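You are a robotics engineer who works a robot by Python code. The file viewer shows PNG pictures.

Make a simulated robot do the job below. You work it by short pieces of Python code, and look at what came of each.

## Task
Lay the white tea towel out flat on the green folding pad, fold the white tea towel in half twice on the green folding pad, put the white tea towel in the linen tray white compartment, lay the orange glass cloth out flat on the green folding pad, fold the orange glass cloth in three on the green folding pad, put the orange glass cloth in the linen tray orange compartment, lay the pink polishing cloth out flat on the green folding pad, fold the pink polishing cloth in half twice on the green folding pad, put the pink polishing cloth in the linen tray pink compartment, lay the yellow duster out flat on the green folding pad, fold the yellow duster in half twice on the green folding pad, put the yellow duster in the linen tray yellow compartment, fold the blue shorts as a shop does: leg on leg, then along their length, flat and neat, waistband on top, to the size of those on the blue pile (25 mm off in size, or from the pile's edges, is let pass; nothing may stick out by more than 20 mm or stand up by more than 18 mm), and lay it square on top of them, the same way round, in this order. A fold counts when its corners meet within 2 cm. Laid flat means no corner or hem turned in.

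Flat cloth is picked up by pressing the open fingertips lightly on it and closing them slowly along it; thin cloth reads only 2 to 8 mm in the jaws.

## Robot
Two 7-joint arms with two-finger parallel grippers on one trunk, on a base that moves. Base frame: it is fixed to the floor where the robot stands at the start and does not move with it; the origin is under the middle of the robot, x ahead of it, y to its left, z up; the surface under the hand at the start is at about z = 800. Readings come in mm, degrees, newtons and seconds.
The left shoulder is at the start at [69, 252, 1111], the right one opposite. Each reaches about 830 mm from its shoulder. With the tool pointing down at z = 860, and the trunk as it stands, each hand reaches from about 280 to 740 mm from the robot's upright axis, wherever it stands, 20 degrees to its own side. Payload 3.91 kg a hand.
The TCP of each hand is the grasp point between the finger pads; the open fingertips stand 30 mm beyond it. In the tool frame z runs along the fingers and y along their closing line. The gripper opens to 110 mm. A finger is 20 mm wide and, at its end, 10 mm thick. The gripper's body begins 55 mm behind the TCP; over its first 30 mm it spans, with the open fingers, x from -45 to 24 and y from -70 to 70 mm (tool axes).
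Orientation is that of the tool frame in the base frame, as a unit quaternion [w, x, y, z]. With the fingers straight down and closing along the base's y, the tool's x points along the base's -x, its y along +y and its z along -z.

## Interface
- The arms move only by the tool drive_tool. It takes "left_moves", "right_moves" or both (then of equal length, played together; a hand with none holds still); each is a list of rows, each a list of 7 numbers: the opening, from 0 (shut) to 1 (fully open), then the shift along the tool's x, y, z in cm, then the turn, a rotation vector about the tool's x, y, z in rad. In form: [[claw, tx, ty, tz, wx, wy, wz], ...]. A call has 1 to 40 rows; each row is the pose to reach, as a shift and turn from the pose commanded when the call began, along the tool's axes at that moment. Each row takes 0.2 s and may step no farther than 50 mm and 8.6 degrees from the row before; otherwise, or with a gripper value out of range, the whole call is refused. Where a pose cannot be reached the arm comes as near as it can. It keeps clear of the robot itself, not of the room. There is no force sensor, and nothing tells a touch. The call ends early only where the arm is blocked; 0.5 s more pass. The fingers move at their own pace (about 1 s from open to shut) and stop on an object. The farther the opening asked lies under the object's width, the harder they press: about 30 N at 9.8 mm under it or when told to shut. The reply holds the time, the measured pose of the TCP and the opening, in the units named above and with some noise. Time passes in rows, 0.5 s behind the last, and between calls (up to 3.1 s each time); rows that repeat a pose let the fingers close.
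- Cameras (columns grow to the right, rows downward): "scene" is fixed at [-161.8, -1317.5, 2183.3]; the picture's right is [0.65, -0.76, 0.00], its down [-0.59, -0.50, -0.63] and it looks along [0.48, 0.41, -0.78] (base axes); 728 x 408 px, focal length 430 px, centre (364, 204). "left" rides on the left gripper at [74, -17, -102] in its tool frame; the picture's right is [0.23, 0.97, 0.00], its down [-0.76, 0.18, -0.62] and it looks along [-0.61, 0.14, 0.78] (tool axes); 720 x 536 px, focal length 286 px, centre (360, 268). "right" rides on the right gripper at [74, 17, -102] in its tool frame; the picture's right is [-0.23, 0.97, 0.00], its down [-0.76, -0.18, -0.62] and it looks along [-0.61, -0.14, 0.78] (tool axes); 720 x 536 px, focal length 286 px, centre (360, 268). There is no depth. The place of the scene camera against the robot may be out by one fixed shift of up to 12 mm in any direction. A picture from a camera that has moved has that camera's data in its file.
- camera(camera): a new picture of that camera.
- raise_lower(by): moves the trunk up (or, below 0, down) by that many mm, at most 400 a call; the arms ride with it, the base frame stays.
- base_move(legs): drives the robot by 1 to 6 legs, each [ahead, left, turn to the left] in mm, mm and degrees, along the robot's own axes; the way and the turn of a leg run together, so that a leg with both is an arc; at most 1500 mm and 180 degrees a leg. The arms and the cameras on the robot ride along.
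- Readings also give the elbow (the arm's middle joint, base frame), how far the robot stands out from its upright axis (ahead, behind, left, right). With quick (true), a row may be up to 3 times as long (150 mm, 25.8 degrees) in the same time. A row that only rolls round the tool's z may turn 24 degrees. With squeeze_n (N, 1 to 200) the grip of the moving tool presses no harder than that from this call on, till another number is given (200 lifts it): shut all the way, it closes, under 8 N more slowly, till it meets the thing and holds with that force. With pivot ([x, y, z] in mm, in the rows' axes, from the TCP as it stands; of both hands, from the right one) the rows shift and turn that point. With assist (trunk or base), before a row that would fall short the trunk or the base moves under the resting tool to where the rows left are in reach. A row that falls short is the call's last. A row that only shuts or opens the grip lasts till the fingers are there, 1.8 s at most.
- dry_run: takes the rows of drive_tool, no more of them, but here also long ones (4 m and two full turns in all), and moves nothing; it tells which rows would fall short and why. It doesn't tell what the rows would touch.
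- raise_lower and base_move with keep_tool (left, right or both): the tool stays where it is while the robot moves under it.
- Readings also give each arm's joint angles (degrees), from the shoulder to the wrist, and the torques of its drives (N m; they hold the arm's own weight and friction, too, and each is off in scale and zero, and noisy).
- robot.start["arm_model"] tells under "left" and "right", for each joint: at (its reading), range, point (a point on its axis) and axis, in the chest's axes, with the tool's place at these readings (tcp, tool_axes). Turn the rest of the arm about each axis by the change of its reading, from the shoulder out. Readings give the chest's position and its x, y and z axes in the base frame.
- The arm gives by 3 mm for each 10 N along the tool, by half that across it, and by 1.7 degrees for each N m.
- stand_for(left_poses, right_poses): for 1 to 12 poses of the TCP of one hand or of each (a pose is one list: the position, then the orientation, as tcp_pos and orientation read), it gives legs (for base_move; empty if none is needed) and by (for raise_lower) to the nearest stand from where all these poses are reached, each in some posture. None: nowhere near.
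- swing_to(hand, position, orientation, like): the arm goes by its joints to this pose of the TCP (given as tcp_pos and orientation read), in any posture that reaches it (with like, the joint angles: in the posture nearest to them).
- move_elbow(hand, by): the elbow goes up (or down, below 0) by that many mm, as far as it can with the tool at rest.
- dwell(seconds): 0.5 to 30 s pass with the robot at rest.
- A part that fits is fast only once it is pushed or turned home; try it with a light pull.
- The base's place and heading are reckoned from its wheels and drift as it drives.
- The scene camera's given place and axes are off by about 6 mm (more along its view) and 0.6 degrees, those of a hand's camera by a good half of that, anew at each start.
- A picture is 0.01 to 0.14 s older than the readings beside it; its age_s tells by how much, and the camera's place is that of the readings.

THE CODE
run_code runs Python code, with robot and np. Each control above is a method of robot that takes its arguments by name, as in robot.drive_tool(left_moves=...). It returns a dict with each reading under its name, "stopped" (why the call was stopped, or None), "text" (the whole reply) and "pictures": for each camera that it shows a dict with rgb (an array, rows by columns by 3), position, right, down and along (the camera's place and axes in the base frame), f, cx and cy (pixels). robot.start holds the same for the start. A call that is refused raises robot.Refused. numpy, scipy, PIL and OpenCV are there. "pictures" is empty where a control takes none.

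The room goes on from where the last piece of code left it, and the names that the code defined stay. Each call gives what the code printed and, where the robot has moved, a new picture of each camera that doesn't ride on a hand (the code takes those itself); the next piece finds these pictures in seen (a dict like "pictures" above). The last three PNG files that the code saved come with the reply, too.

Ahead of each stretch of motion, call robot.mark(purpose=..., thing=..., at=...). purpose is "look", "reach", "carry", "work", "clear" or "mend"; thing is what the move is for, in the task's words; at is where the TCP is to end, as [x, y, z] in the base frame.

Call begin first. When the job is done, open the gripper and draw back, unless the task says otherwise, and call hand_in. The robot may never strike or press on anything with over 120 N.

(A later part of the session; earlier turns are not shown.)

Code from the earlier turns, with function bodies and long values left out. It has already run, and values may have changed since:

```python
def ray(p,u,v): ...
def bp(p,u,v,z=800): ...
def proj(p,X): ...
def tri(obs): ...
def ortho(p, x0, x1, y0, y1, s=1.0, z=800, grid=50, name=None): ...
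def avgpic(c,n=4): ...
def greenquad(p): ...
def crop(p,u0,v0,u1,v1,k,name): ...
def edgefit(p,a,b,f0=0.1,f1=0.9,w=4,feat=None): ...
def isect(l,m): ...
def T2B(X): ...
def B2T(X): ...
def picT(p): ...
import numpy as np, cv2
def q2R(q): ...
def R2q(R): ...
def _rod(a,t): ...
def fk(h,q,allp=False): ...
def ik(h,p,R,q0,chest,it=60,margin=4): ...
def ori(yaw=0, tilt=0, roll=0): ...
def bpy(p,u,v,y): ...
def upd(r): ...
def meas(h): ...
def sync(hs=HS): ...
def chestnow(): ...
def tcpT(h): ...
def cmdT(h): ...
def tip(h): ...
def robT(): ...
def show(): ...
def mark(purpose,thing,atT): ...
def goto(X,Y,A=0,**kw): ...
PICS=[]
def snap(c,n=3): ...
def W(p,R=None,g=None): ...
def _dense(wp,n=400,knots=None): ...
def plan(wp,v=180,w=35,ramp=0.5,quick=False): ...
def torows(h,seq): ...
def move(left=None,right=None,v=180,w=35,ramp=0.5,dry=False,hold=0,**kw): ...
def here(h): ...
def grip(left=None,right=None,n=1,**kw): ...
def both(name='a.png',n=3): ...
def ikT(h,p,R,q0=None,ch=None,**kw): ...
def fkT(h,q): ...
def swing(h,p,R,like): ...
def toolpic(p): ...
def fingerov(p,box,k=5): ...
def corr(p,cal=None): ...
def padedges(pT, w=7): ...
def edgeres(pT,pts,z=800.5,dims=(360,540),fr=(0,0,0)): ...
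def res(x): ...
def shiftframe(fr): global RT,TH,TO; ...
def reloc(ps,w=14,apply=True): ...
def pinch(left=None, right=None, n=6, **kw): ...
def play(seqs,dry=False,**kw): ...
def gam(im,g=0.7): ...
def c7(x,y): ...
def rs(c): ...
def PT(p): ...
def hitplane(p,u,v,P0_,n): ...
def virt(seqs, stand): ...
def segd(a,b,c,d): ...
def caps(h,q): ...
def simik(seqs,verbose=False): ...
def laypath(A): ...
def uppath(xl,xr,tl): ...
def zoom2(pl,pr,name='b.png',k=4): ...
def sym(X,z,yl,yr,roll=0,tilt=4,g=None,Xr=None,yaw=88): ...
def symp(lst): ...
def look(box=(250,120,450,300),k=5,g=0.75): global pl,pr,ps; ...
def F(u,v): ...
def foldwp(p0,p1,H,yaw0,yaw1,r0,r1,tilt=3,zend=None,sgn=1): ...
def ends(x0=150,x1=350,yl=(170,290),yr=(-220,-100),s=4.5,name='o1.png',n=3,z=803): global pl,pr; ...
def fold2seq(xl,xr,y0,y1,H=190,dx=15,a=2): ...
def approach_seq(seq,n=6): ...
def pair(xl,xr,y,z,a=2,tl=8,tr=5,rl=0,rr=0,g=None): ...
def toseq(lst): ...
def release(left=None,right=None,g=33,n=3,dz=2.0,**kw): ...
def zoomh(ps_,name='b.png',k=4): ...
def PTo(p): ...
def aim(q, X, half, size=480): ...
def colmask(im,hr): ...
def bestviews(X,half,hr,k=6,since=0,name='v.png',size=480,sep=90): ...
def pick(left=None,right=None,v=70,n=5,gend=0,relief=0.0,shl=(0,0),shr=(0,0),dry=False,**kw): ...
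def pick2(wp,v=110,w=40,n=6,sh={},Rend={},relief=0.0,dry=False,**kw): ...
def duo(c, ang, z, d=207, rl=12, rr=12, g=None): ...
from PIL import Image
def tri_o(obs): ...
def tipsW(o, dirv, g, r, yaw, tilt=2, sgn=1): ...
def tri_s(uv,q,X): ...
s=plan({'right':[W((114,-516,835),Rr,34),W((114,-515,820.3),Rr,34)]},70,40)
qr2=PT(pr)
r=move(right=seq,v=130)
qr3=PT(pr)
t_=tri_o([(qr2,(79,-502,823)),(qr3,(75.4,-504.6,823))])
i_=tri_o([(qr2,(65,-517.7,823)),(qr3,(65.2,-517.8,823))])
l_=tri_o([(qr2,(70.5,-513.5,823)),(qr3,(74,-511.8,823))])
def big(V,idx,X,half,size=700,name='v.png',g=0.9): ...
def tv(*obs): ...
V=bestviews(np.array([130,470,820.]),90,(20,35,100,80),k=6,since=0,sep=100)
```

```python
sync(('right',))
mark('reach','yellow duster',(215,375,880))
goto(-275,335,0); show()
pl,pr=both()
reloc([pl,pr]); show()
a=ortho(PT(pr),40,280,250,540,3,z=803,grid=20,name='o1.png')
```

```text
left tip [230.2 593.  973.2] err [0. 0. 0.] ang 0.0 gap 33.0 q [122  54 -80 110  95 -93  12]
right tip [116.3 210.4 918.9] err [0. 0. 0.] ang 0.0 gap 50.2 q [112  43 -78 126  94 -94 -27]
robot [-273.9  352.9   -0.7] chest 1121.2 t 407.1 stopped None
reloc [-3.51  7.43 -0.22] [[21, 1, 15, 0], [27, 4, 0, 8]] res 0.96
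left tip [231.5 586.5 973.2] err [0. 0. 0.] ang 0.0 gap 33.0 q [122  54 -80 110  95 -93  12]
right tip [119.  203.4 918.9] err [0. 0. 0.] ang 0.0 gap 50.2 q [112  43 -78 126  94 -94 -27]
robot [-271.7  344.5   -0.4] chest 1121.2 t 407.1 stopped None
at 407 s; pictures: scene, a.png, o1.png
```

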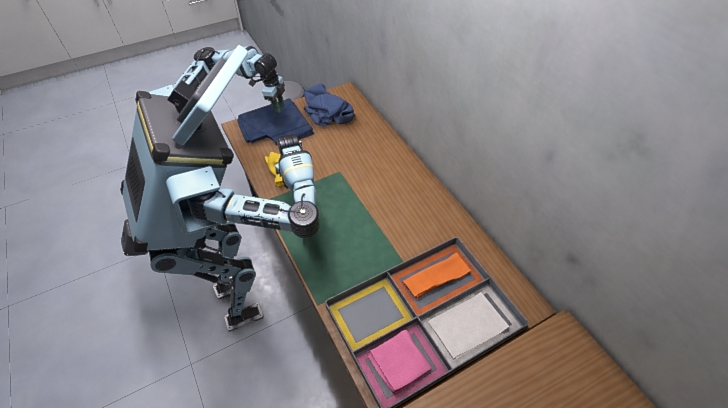

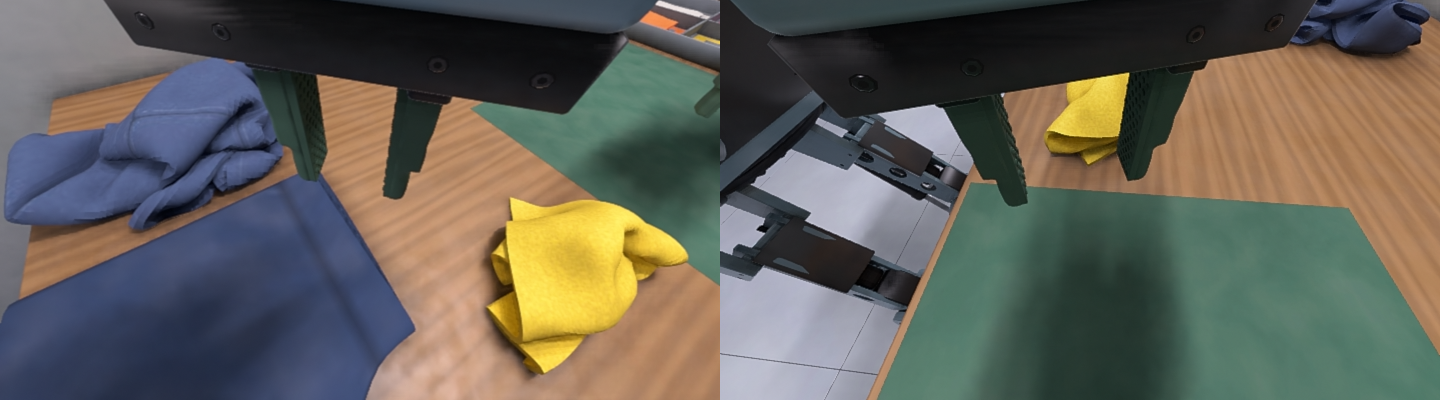

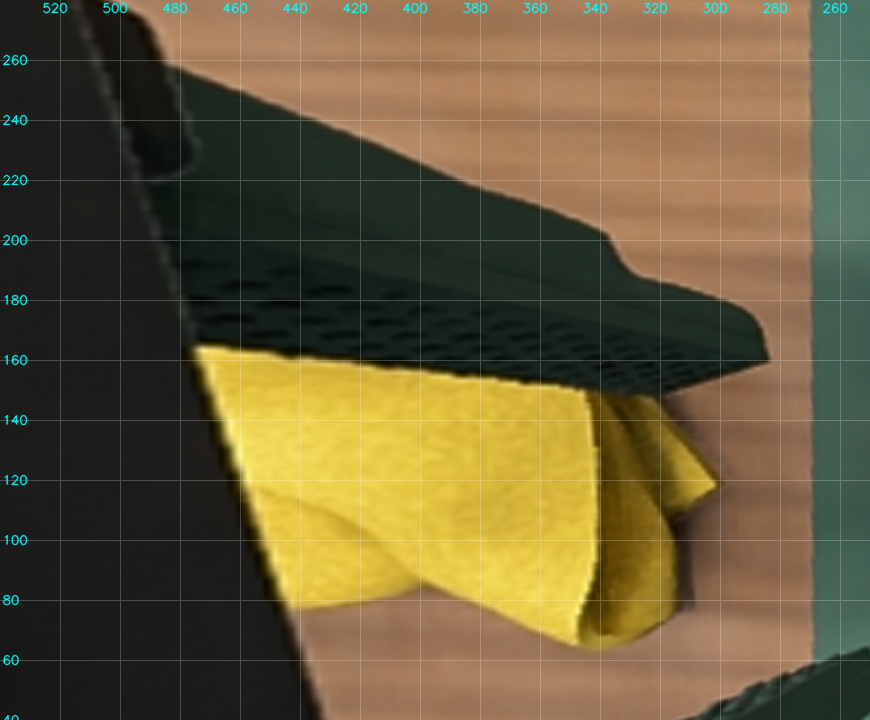

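```python
pl=snap('left',6); ql=PT(pl); pr=snap('right',6); qr=PT(pr)
def av(q,X,half,size=900,name='v.png',g=None):
    v=aim(q,np.array(X,float),half,size); im=np.array(v['rgb'] if isinstance(v,dict) else v)
    if g: im=gam(im,g)
    Image.fromarray(im).save(name); return v
vl=av(ql,(150,430,820),130,900,'v.png')
vr=av(qr,(130,330,815),80,800,'c.png')
PILE_VIEWS=[pl]
print(ql['position'])
```

```text
[ 152.59593995  639.85412546 1095.14319838]
at 407 s; pictures: v.png, c.png
```

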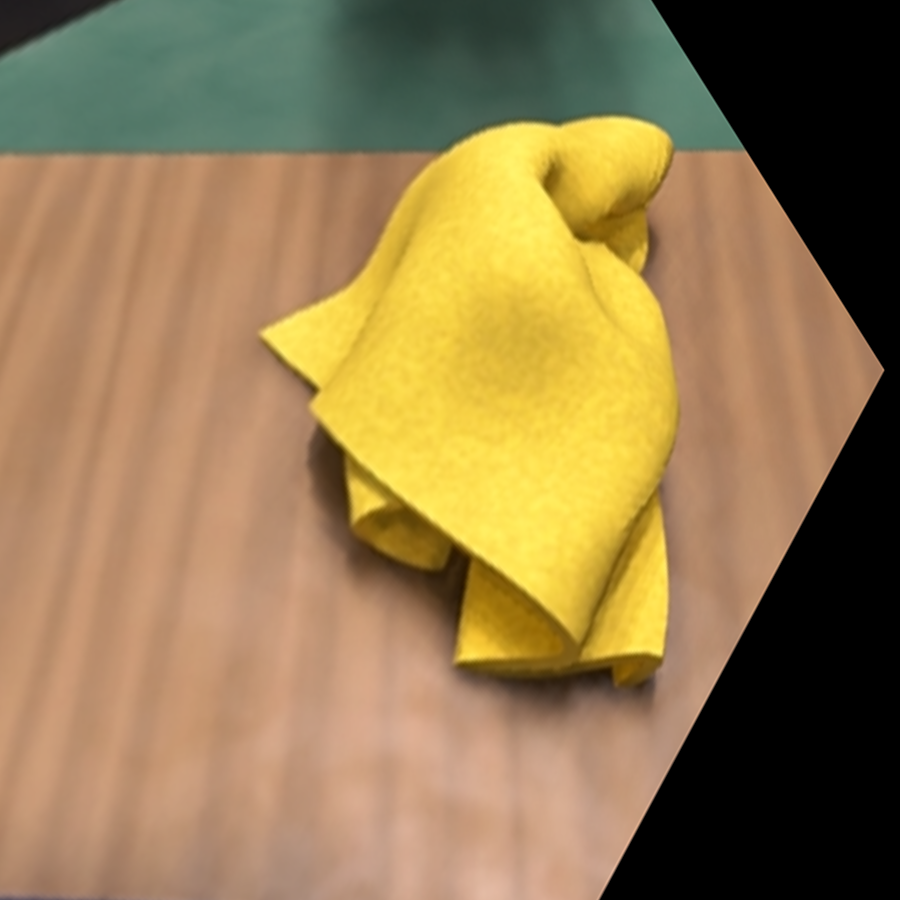

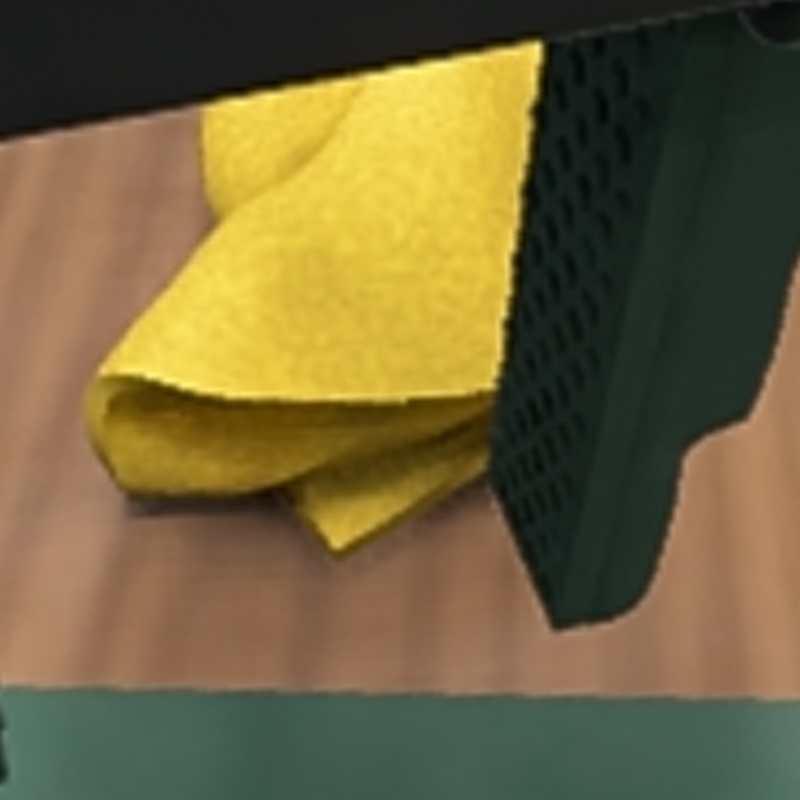

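```python
sync()
mark('reach','yellow duster',(205,367,865))
L=[W((250,500,950),ori(-85,8,0),32),W((235,410,895),ori(-125,8,0),32),W((208,368,840),ori(-147,8,-2),32)]
Rr=[W((105,205,915),ori(85,6,0),32),W((95,215,905),ori(55,6,0),32)]
s=plan({'left':L,'right':Rr},170,42); print(simik(s)); r=play(s,dry=True)
assert 'every row' in r['text']
play(s); show()
pl,pr=both(); ql=PT(pl); qr=PT(pr)
a=ortho(ql,140,260,310,430,7,z=803,grid=10,name='o1.png')
```

```text
Traceback (most recent call last):
  File "code151", line 5, in <module>
    s=plan({'left':L,'right':Rr},170,42); print(simik(s)); r=play(s,dry=True)
IndexError: index 3 is out of bounds for axis 0 with size 3
at 407 s; pictures: none, as the robot has not moved
```

```python
Rr=[W((110,205,916),ori(92,6,0),32),W((102,210,910),ori(72,6,0),32),W((95,215,905),ori(55,6,0),32)]
s=plan({'left':L,'right':Rr},170,42); print(simik(s)); r=play(s,dry=True)
assert 'every row' in r['text']
play(s); show()
pl,pr=both(); ql=PT(pl); qr=PT(pr)
a=ortho(ql,140,260,310,430,7,z=803,grid=10,name='o1.png')
```

```text
(np.float64(0.23667111763134668), np.float64(123.50358424411925))
DRY 15 every row is in reach
left tip [205.6 368.6 839.6] err [-2.4  0.4 -0.4] ang 0.3 gap 33.0 q [110  17 -87  90  90 -90 -73]
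right tip [ 96.3 215.1 905. ] err [ 1.3  0.2 -0. ] ang 0.3 gap 32.3 q [111  42 -79 134  86 -93  36]
robot [-271.7  344.6   -0.4] chest 1121.3 t 410.3 stopped None
at 410 s; pictures: scene, a.png, o1.png
```

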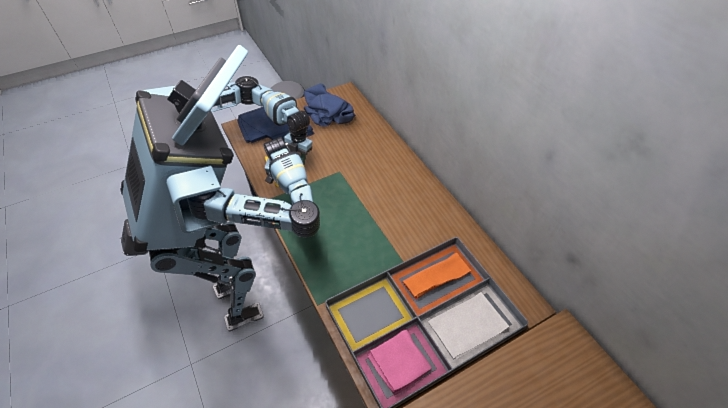

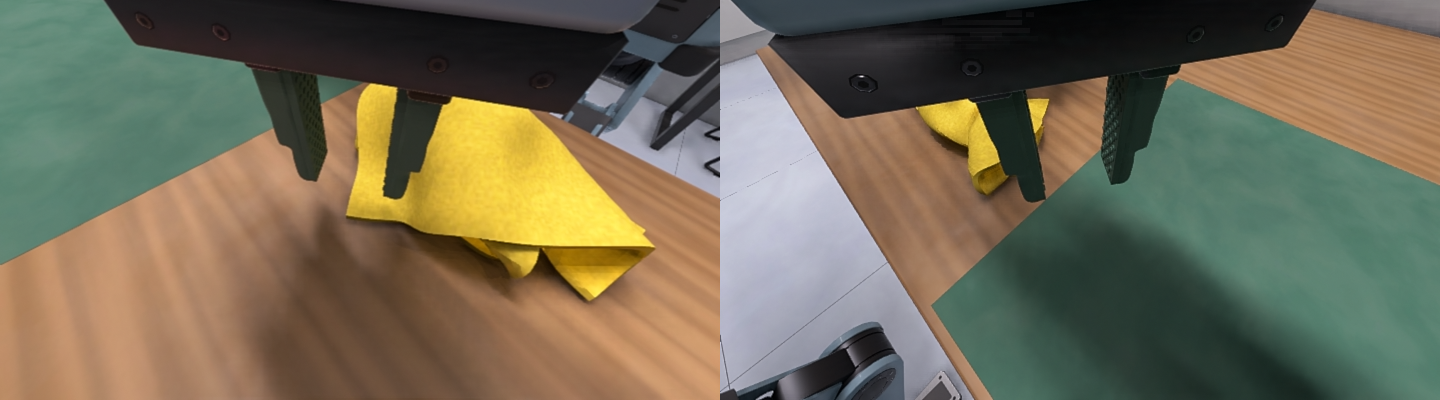

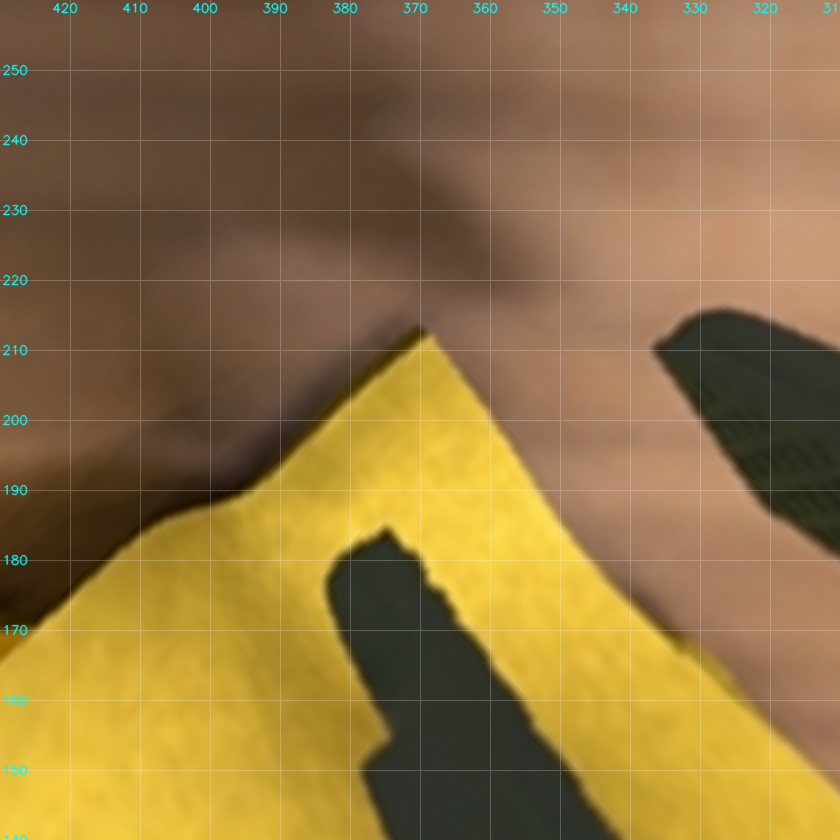

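```python
mark('reach','yellow duster',(199,365,830))
Rl=ori(-146,4,-3)
r=pick2({'left':[W((201,366,815),Rl,34),W((199,365.5,800.8),Rl,34)]},v=70,n=6,sh={'left':(-5.5,8.3)},relief=1.0)
show()
mark('work','yellow duster',(215,370,875))
move(left=[W((200,372,822),Rl,0),W((215,370,845),Rl,0)],v=70); show()
pl,pr=both(); zoomh([pl,pr])
```

```text
left tip [195.5 374.3 804.8] err [1.8 0.6 3. ] ang 0.4 gap 7.4 q [108  18 -92  95  84 -87 -68]
right tip [ 96.2 214.9 905.1] err [1.2 0.1 0.1] ang 0.3 gap 32.3 q [111  42 -79 134  86 -93  35]
robot [-271.7  344.6   -0.4] chest 1120.3 t 413.3 stopped None
left tip [214.1 370.1 845.3] err [-1.   0.2  0.3] ang 0.3 gap 2.8 q [112  16 -88  91  88 -91 -71]
right tip [ 96.4 215.  905.1] err [1.4 0.1 0.1] ang 0.3 gap 32.3 q [112  42 -79 134  86 -93  35]
robot [-271.7  344.6   -0.4] chest 1120.3 t 415.2 stopped None
at 415 s; pictures: scene, a.png, b.png
```

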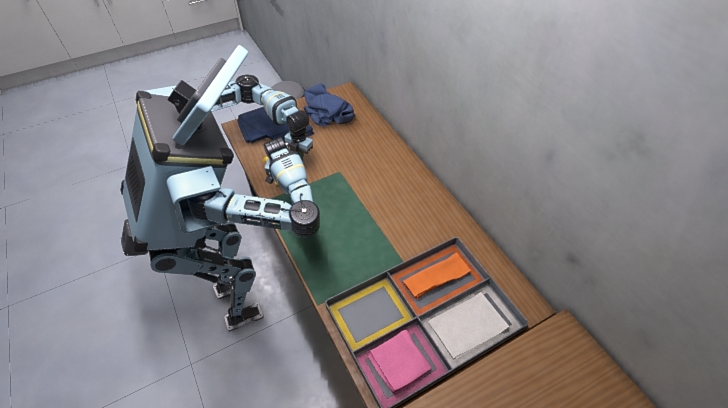

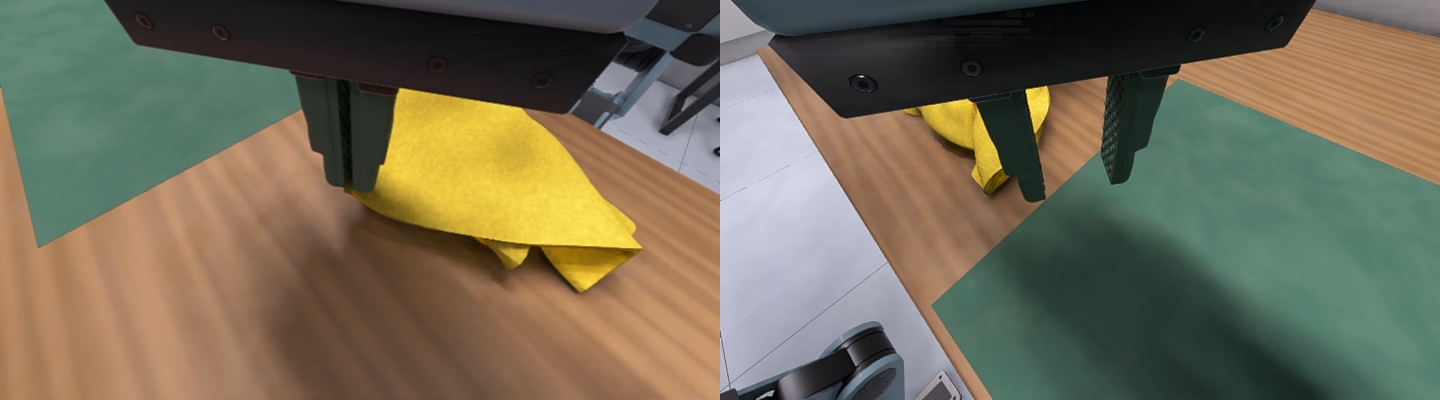

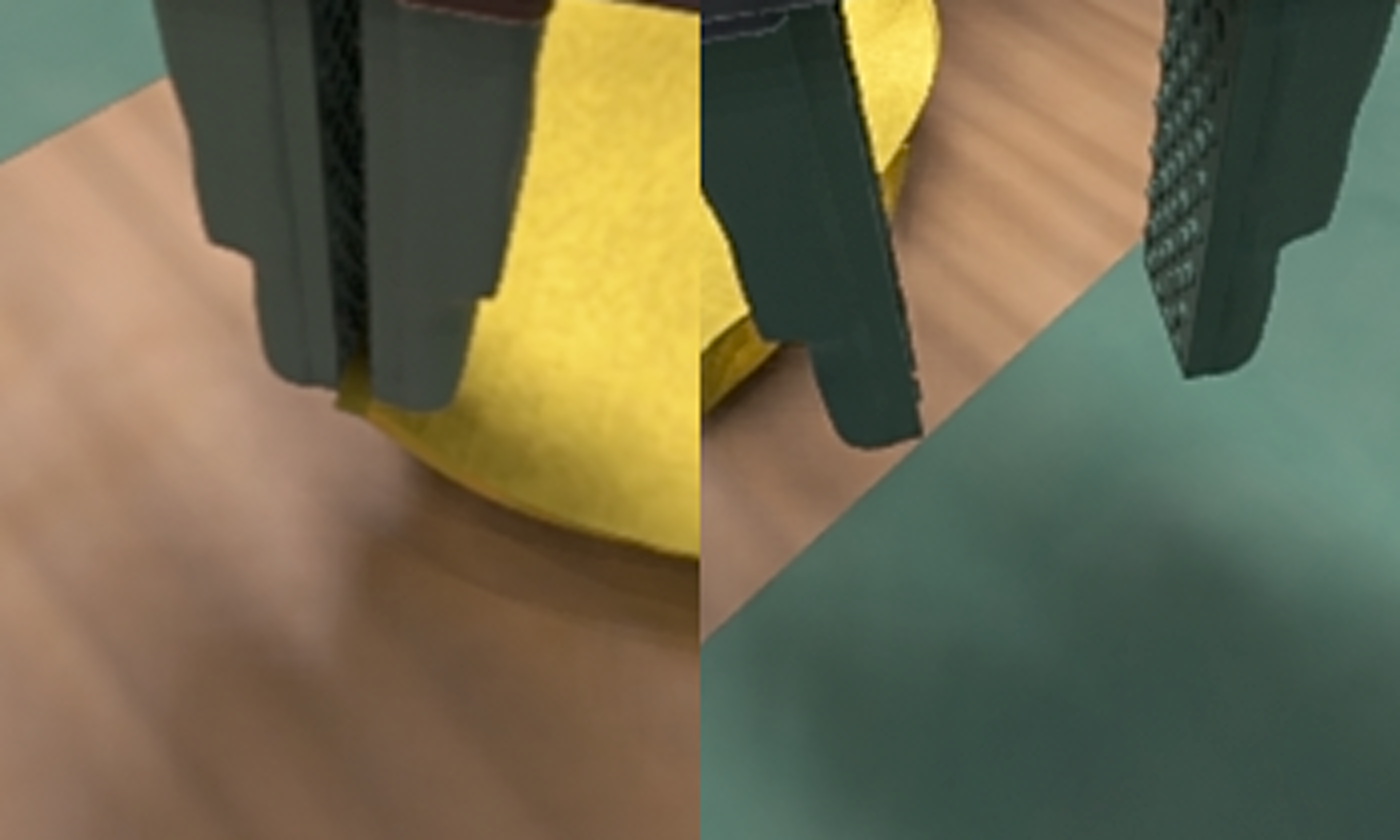

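```python
mark('work','yellow duster',(300,420,990))
L=[W((245,385,905),ori(-144,6,-3),0),W((295,420,965),ori(-140,8,-3),0)]
Rr=[W((92,225,900),ori(50,6,0),34),W((92,245,880),ori(46,6,0),34)]
s=plan({'left':L,'right':Rr},130,42); print(simik(s)); r=play(s,dry=True)
assert 'every row' in r['text']
play(s); show()
pl,pr=both(); ql=PT(pl); qr=PT(pr)
a=ortho(qr,60,260,240,440,4,z=803,grid=20,name='o1.png')
look((230,110,380,230),6)
```

```text
(np.float64(0.2990824393701859), np.float64(119.2513557924795))
DRY 9 every row is in reach
left tip [294.9 422.2 966.5] err [-0.2  2.2  1.5] ang 0.2 gap 2.8 q [ 121   17  -81   71   97 -102  -83]
right tip [ 93.1 246.5 880.8] err [1.1 1.6 0.8] ang 0.3 gap 34.2 q [109  36 -82 133  80 -93  49]
robot [-271.7  344.6   -0.4] chest 1122.3 t 417.4 stopped None
at 418 s; pictures: scene, o1.png, a.png, b.png
```

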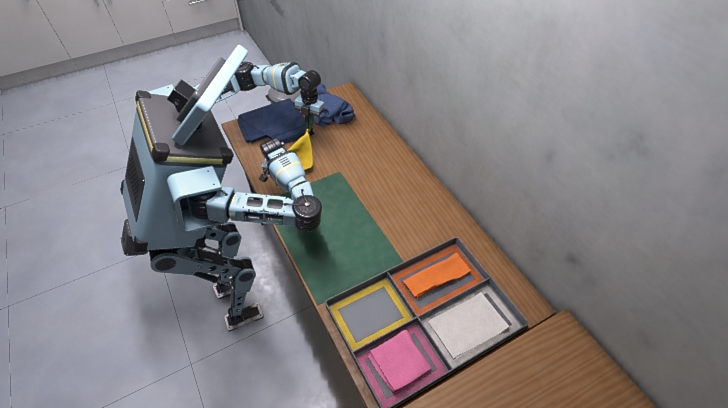

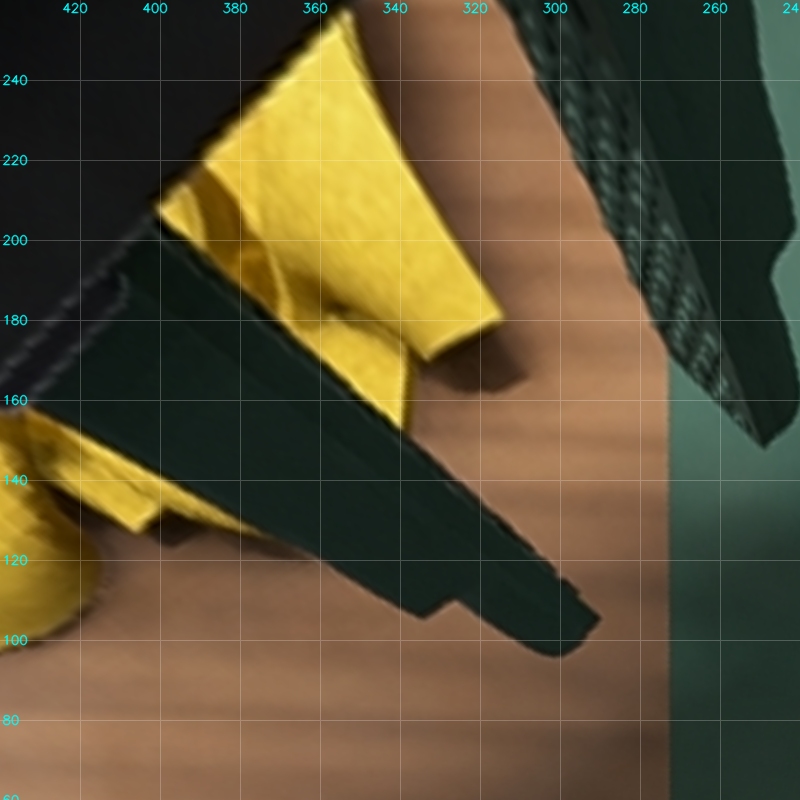

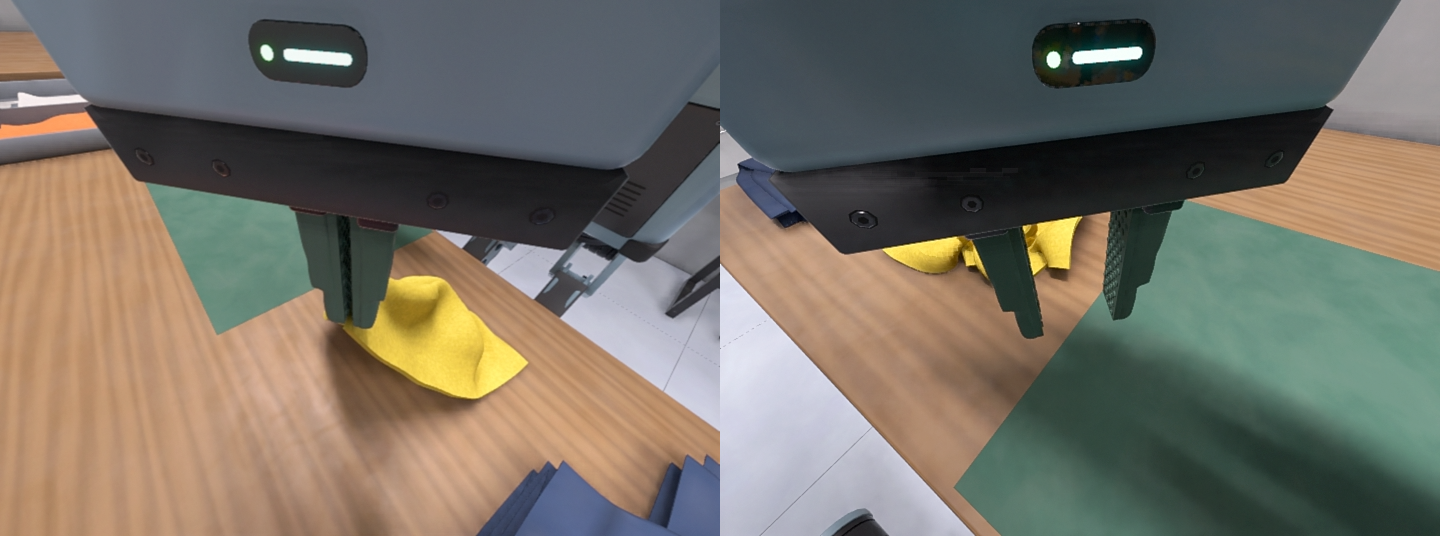

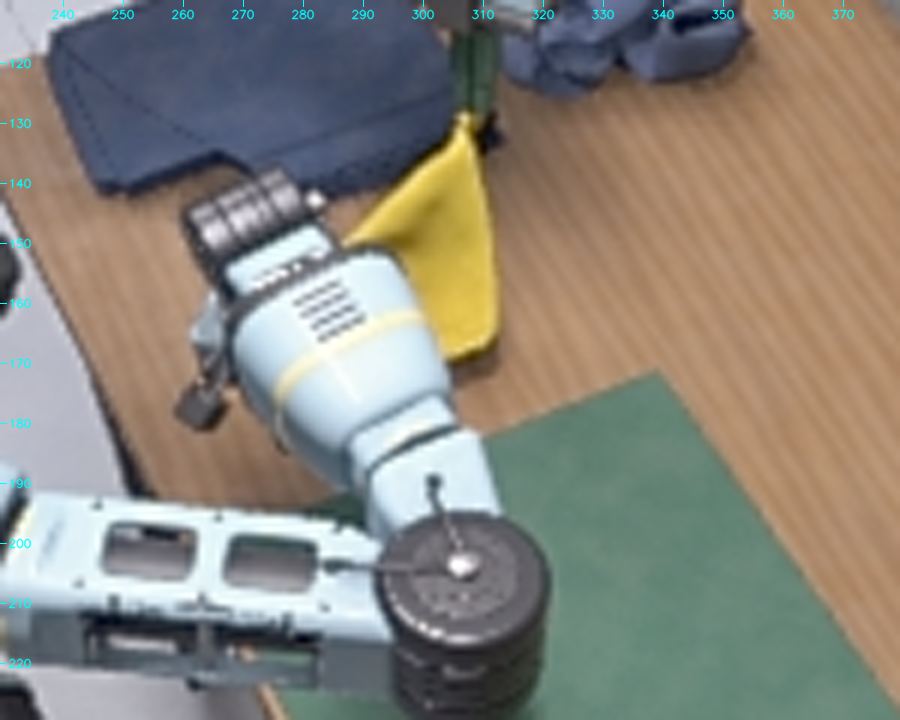

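```python
qrA=qr
mark('reach','yellow duster',(180,312,880))
Rr=[W((140,285,870),ori(36,8,0),34),W((176,310,850),ori(28,8,2),34)]
s=plan({'right':Rr},120,42); print(simik(s)); r=play(s,dry=True)
assert 'every row' in r['text']
play(s); show()
pr=snap('right',5); qr=PT(pr)
a=ortho(qr,130,270,270,410,6,z=803,grid=10,name='o1.png')
zoomh([pr,pr]); print(qrA['position'],qr['position'])
```

```text
(np.float64(0.25917163890020406), np.float64(110.89021269852736))
DRY 8 every row is in reach
left tip [294.8 422.2 966.6] err [-0.2  2.3  1.6] ang 0.3 gap 2.8 q [ 121   17  -81   71   98 -102  -84]
right tip [177.1 310.9 849.4] err [ 1.1  1.  -0.6] ang 0.1 gap 34.2 q [107  24 -84 112  74 -89  58]
robot [-271.7  344.6   -0.4] chest 1121.2 t 419.8 stopped None
[  20.98303191  193.93528892 1004.90243853] [ 91.13387704 276.61704677 970.48431053]
at 420 s; pictures: scene, o1.png, b.png
```

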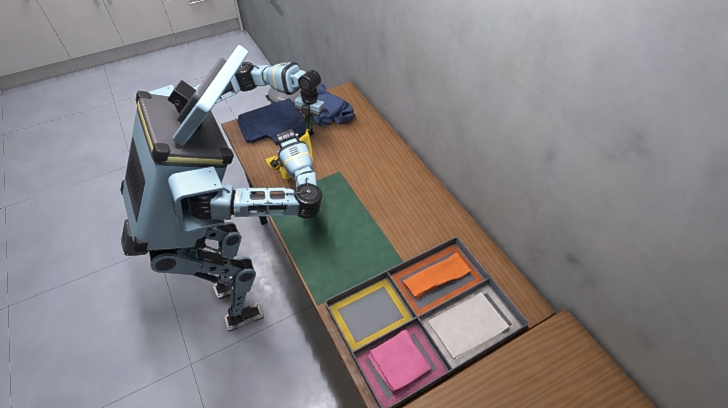

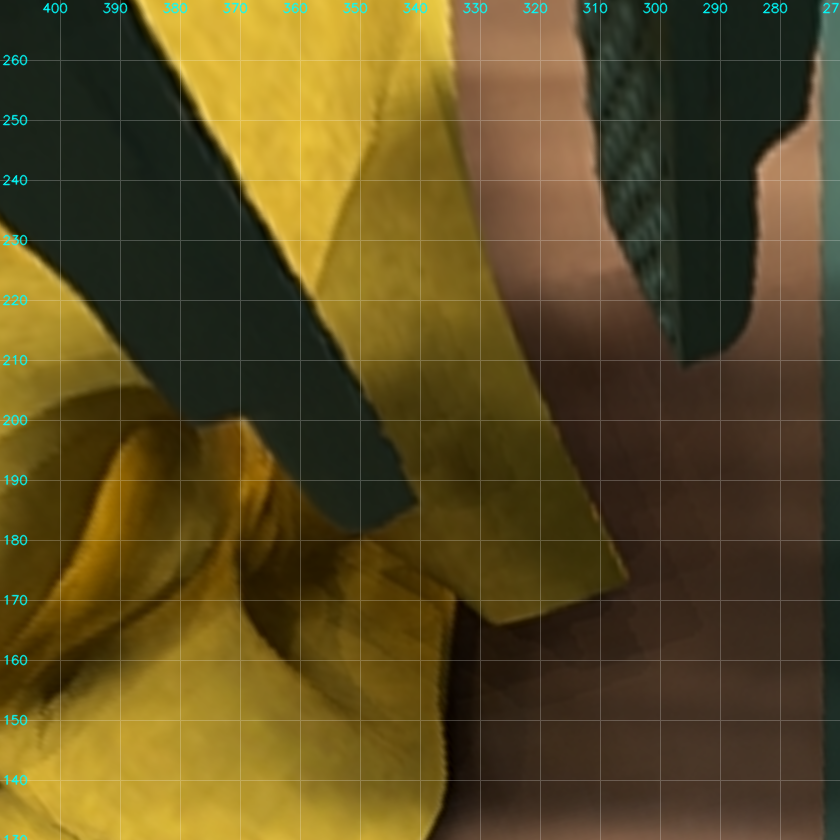

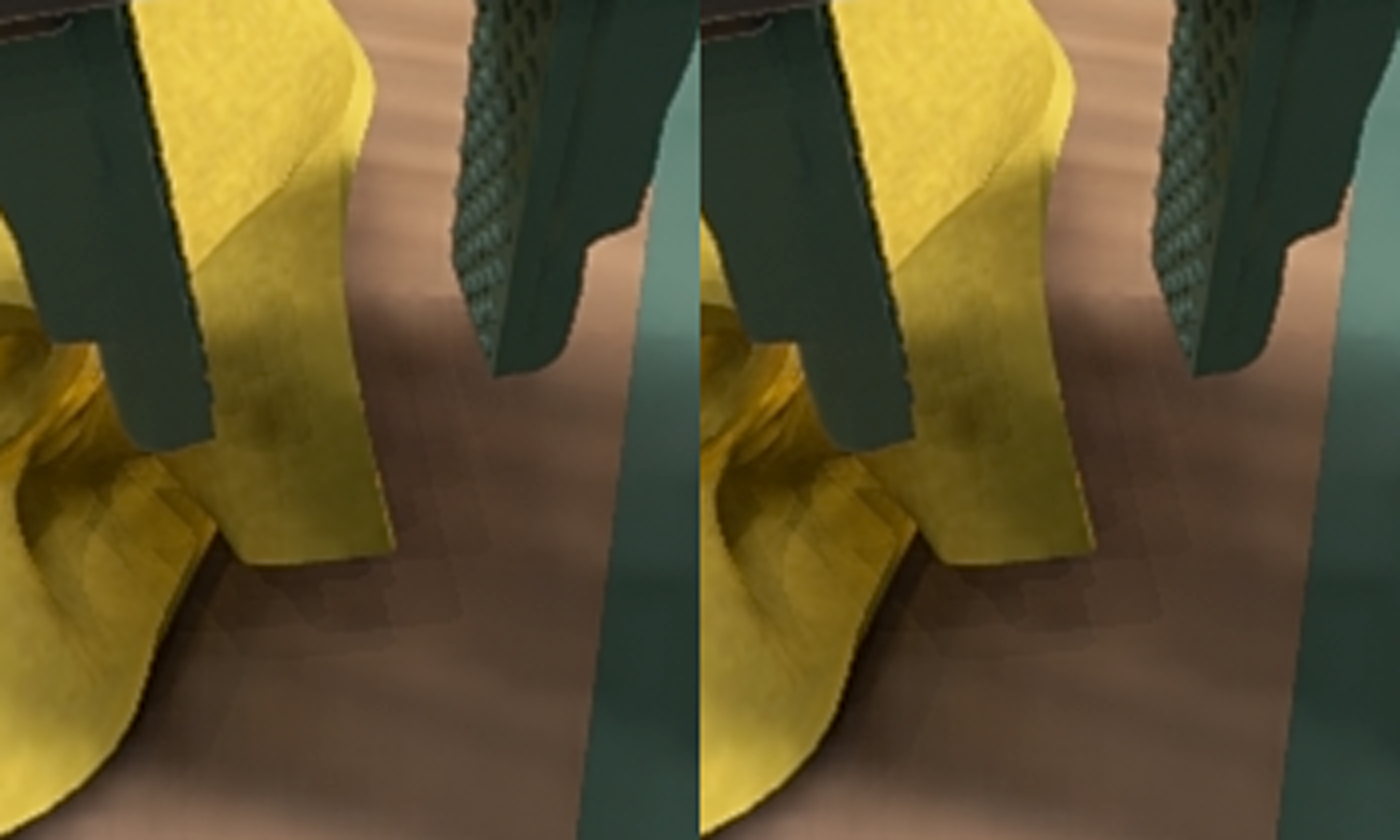

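```python
print(tri_o([(qrA,(180.5,314,803)),(qr,(173.3,305.3,803))]))
print(tri_o([(qrA,(170,333,803)),(qr,(166,327,803))]))
```

```text
(array([163.22778305, 301.46671237, 824.31801373]), [array([ 0.4, -0.2]), array([-0.5,  0.6])])
(array([159.20266978, 322.66609852, 817.84654231]), [array([-0.2,  0.1]), array([ 0.3, -0.2])])
at 420 s; pictures: none, as the robot has not moved
```

```python
mark('reach','yellow duster',(175,314,833))
Rr=ori(22,4,3)
r=pick2({'right':[W((177,310,825),Rr,36),W((177,310.5,802.5),Rr,36)]},v=70,n=6,sh={'right':(-3.2,8.4)},relief=1.0)
show()
mark('work','yellow duster',(160,300,885))
move(right=[W((171,314,825),Rr,0),W((160,295,855),ori(26,6,3),0)],v=70); show()
pl,pr=both(); zoomh([pl,pr])
```

```text
left tip [294.8 422.3 966.6] err [-0.2  2.4  1.6] ang 0.3 gap 2.8 q [ 122   17  -81   71   98 -102  -84]
right tip [174.6 318.1 805.9] err [ 0.8 -0.9  2.4] ang 0.3 gap 12.5 q [103  21 -87 106  73 -87  62]
robot [-271.7  344.6   -0.4] chest 1120.7 t 422.9 stopped None
left tip [294.8 422.3 966.6] err [-0.2  2.4  1.6] ang 0.2 gap 2.8 q [ 122   17  -81   71   98 -102  -84]
right tip [161.5 296.5 854.4] err [ 1.5  1.4 -0.6] ang 0.2 gap 12.4 q [106  26 -83 115  77 -90  60]
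robot [-271.7  344.6   -0.4] chest 1120.7 t 424.8 stopped None
at 425 s; pictures: scene, a.png, b.png
```

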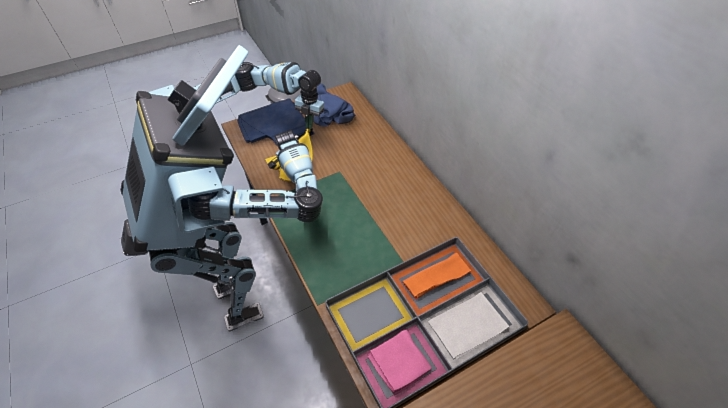

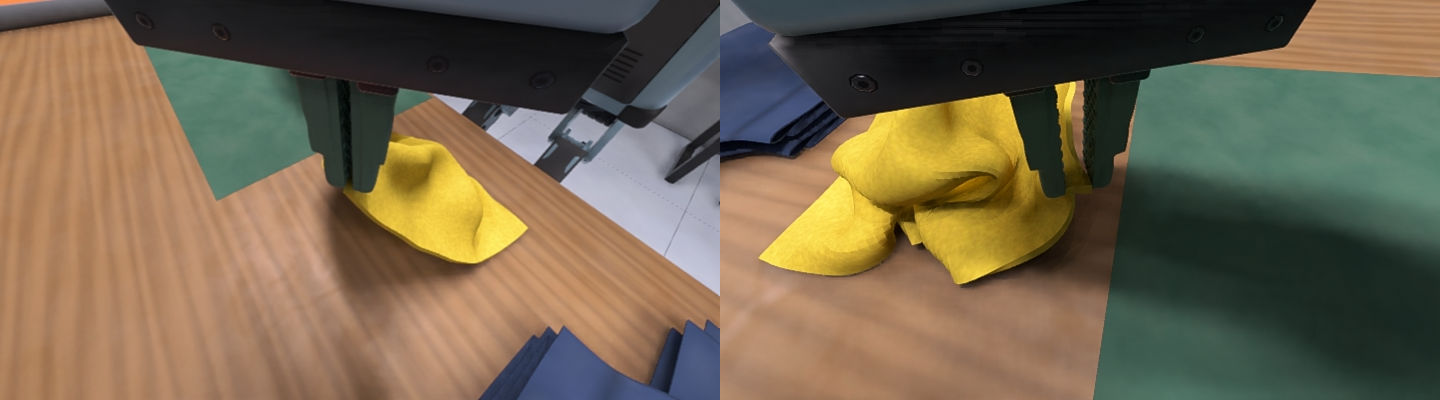

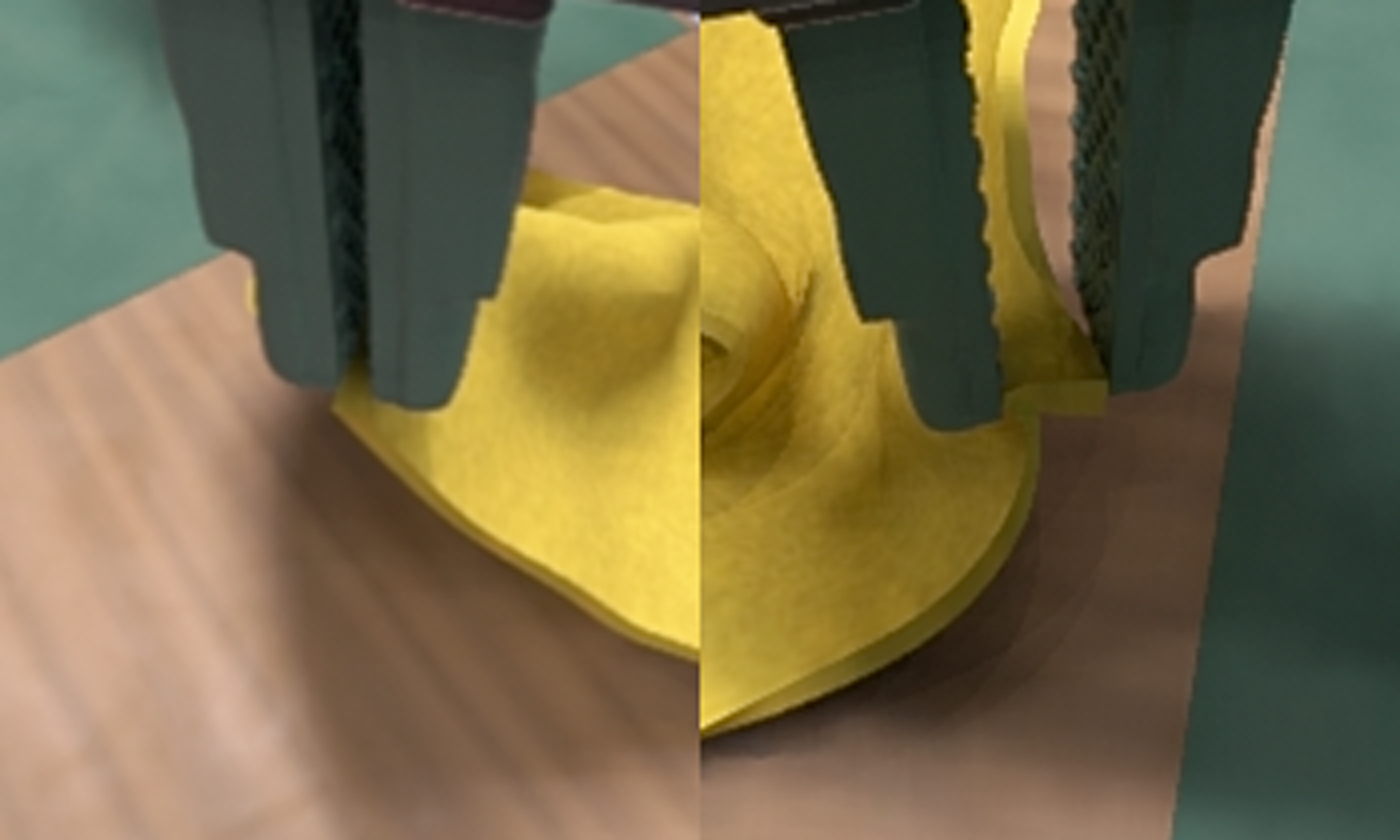

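```python
mark('work','yellow duster',(215,345,1165))
L=[W((285,430,1000),ori(-132,8,-3),0),W((255,445,1070),ori(-112,6,0),0),W((220,455,1135),ori(-88,4,0),0)]
Rr=[W((150,275,940),ori(42,6,3),0),W((175,250,1055),ori(66,6,0),0),W((220,235,1135),ori(88,4,0),0)]
s=plan({'left':L,'right':Rr},150,42); print(simik(s)); r=play(s,dry=True)
assert 'every row' in r['text']
play(s); show()
pl,pr=both()
look((220,40,400,220),5)
```

```text
(np.float64(0.29003154082430505), np.float64(127.0480323800463))
DRY 13 every row is in reach
left tip [ 219.4  455.6 1136.4] err [-0.6  0.5  1.4] ang 0.2 gap 2.7 q [ 145   27  -84   88  115 -104  -21]
right tip [ 219.9  235.6 1136.6] err [-0.1  0.5  1.6] ang 0.2 gap 12.6 q [ 143   26  -82   86  114 -106  -23]
robot [-271.7  344.6   -0.4] chest 1119.9 t 427.8 stopped None
at 429 s; pictures: scene, a.png, b.png
```

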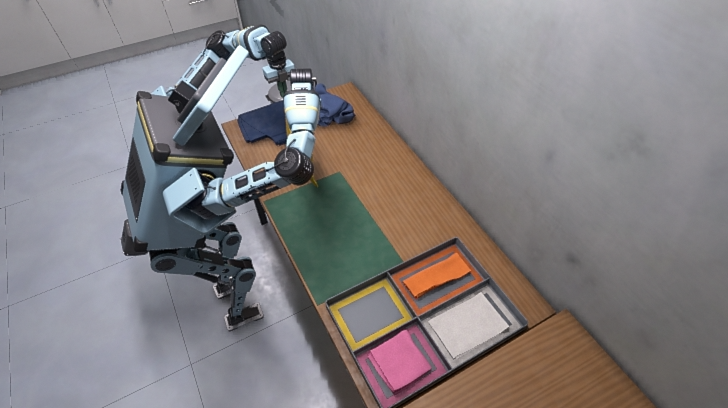

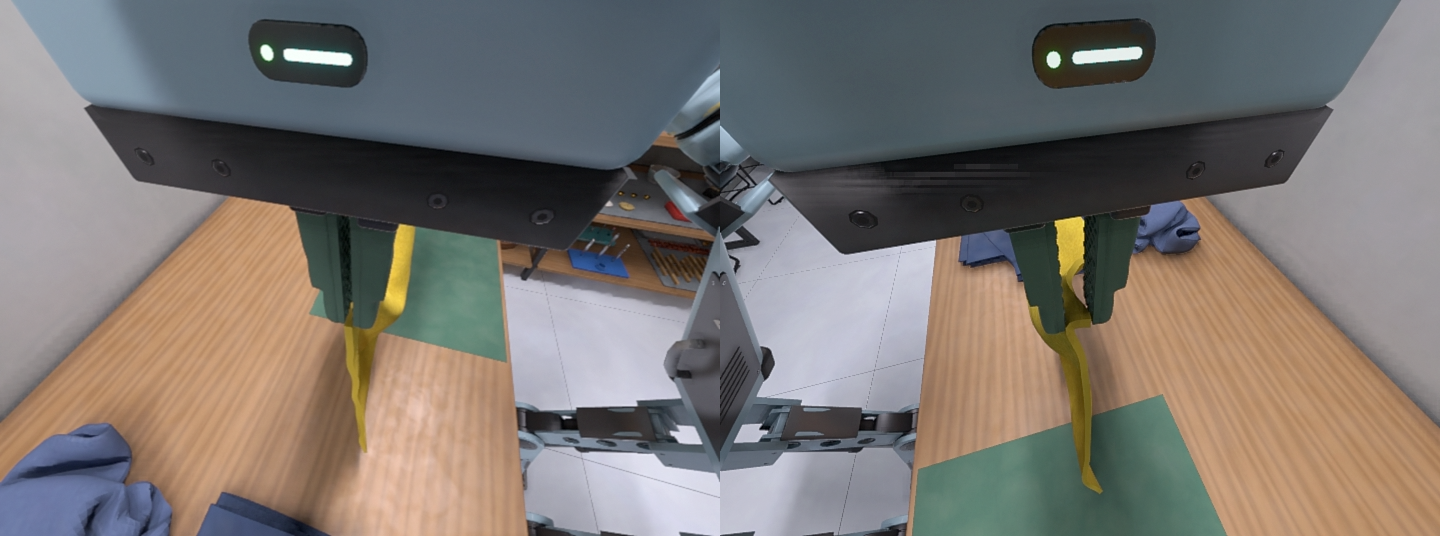

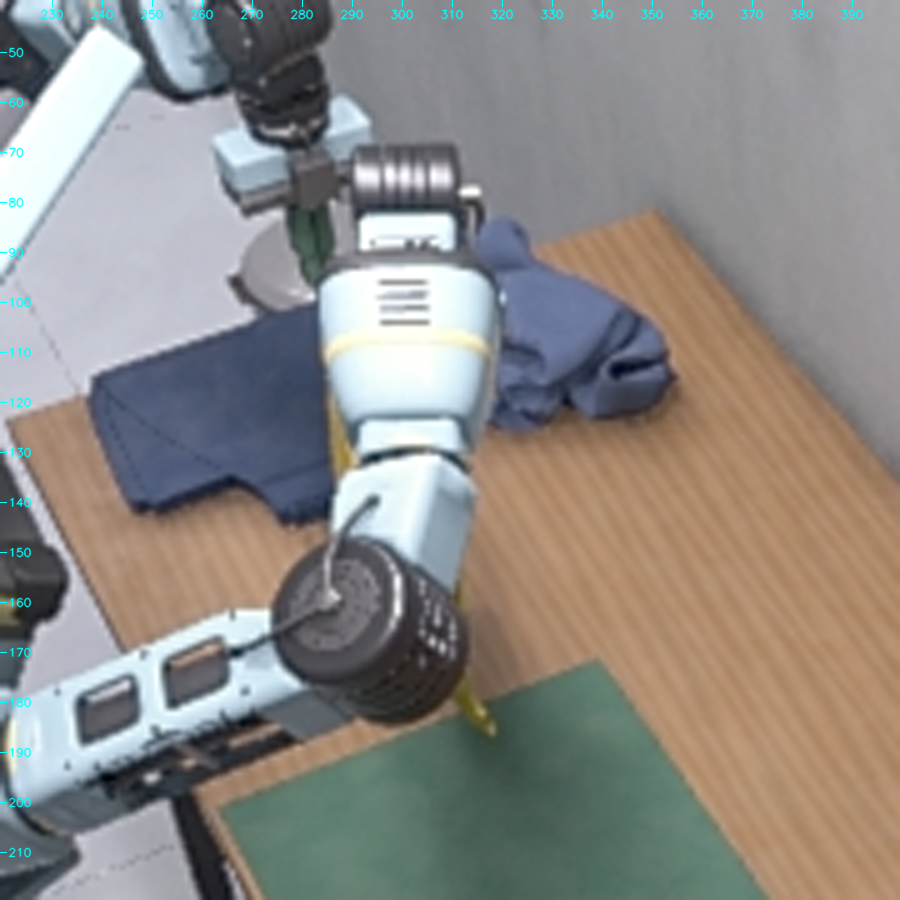

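```python
ps=snap('scene',4); qs=PT(ps); qr=PT(pr); ql=PT(pl)
u=F(1101-720,492); X,res=tri([(qs,318.2,186.7),(qr,u[0],u[1])]); print(X,res)
if X[2]>815:
    mark('carry','yellow duster',(175,0,1165))
    goto(-320,0,0); show()
    pl,pr=both(); reloc([pl,pr]); show()
    look((240,80,420,290),4)
```

```text
[223.72113232 180.95779966 859.54533808] [array([ 0.9, -0.2]), array([3.5, 0.2])]
left tip [ 167.4   98.8 1135.2] err [0. 0. 0.] ang 0.0 gap 2.7 q [ 145   27  -84   88  115 -104  -21]
right tip [ 168.2 -120.  1135. ] err [0. 0. 0.] ang 0.0 gap 12.6 q [ 143   26  -82   86  114 -106  -22]
robot [-321.8   -5.1   -0.7] chest 1118.7 t 435.9 stopped None
reloc [-3.14 -7.15 -0.07] [[0, 27, 11, 23], [10, 25, 0, 25]] res 0.88
left tip [ 170.4  106.2 1135.2] err [0. 0. 0.] ang 0.0 gap 2.7 q [ 145   27  -84   88  115 -104  -21]
right tip [ 171.5 -112.6 1135. ] err [0. 0. 0.] ang 0.0 gap 12.6 q [ 143   26  -82   86  114 -106  -22]
robot [-318.7    1.6   -0.7] chest 1118.7 t 435.9 stopped None
at 437 s; pictures: scene, a.png, b.png
```

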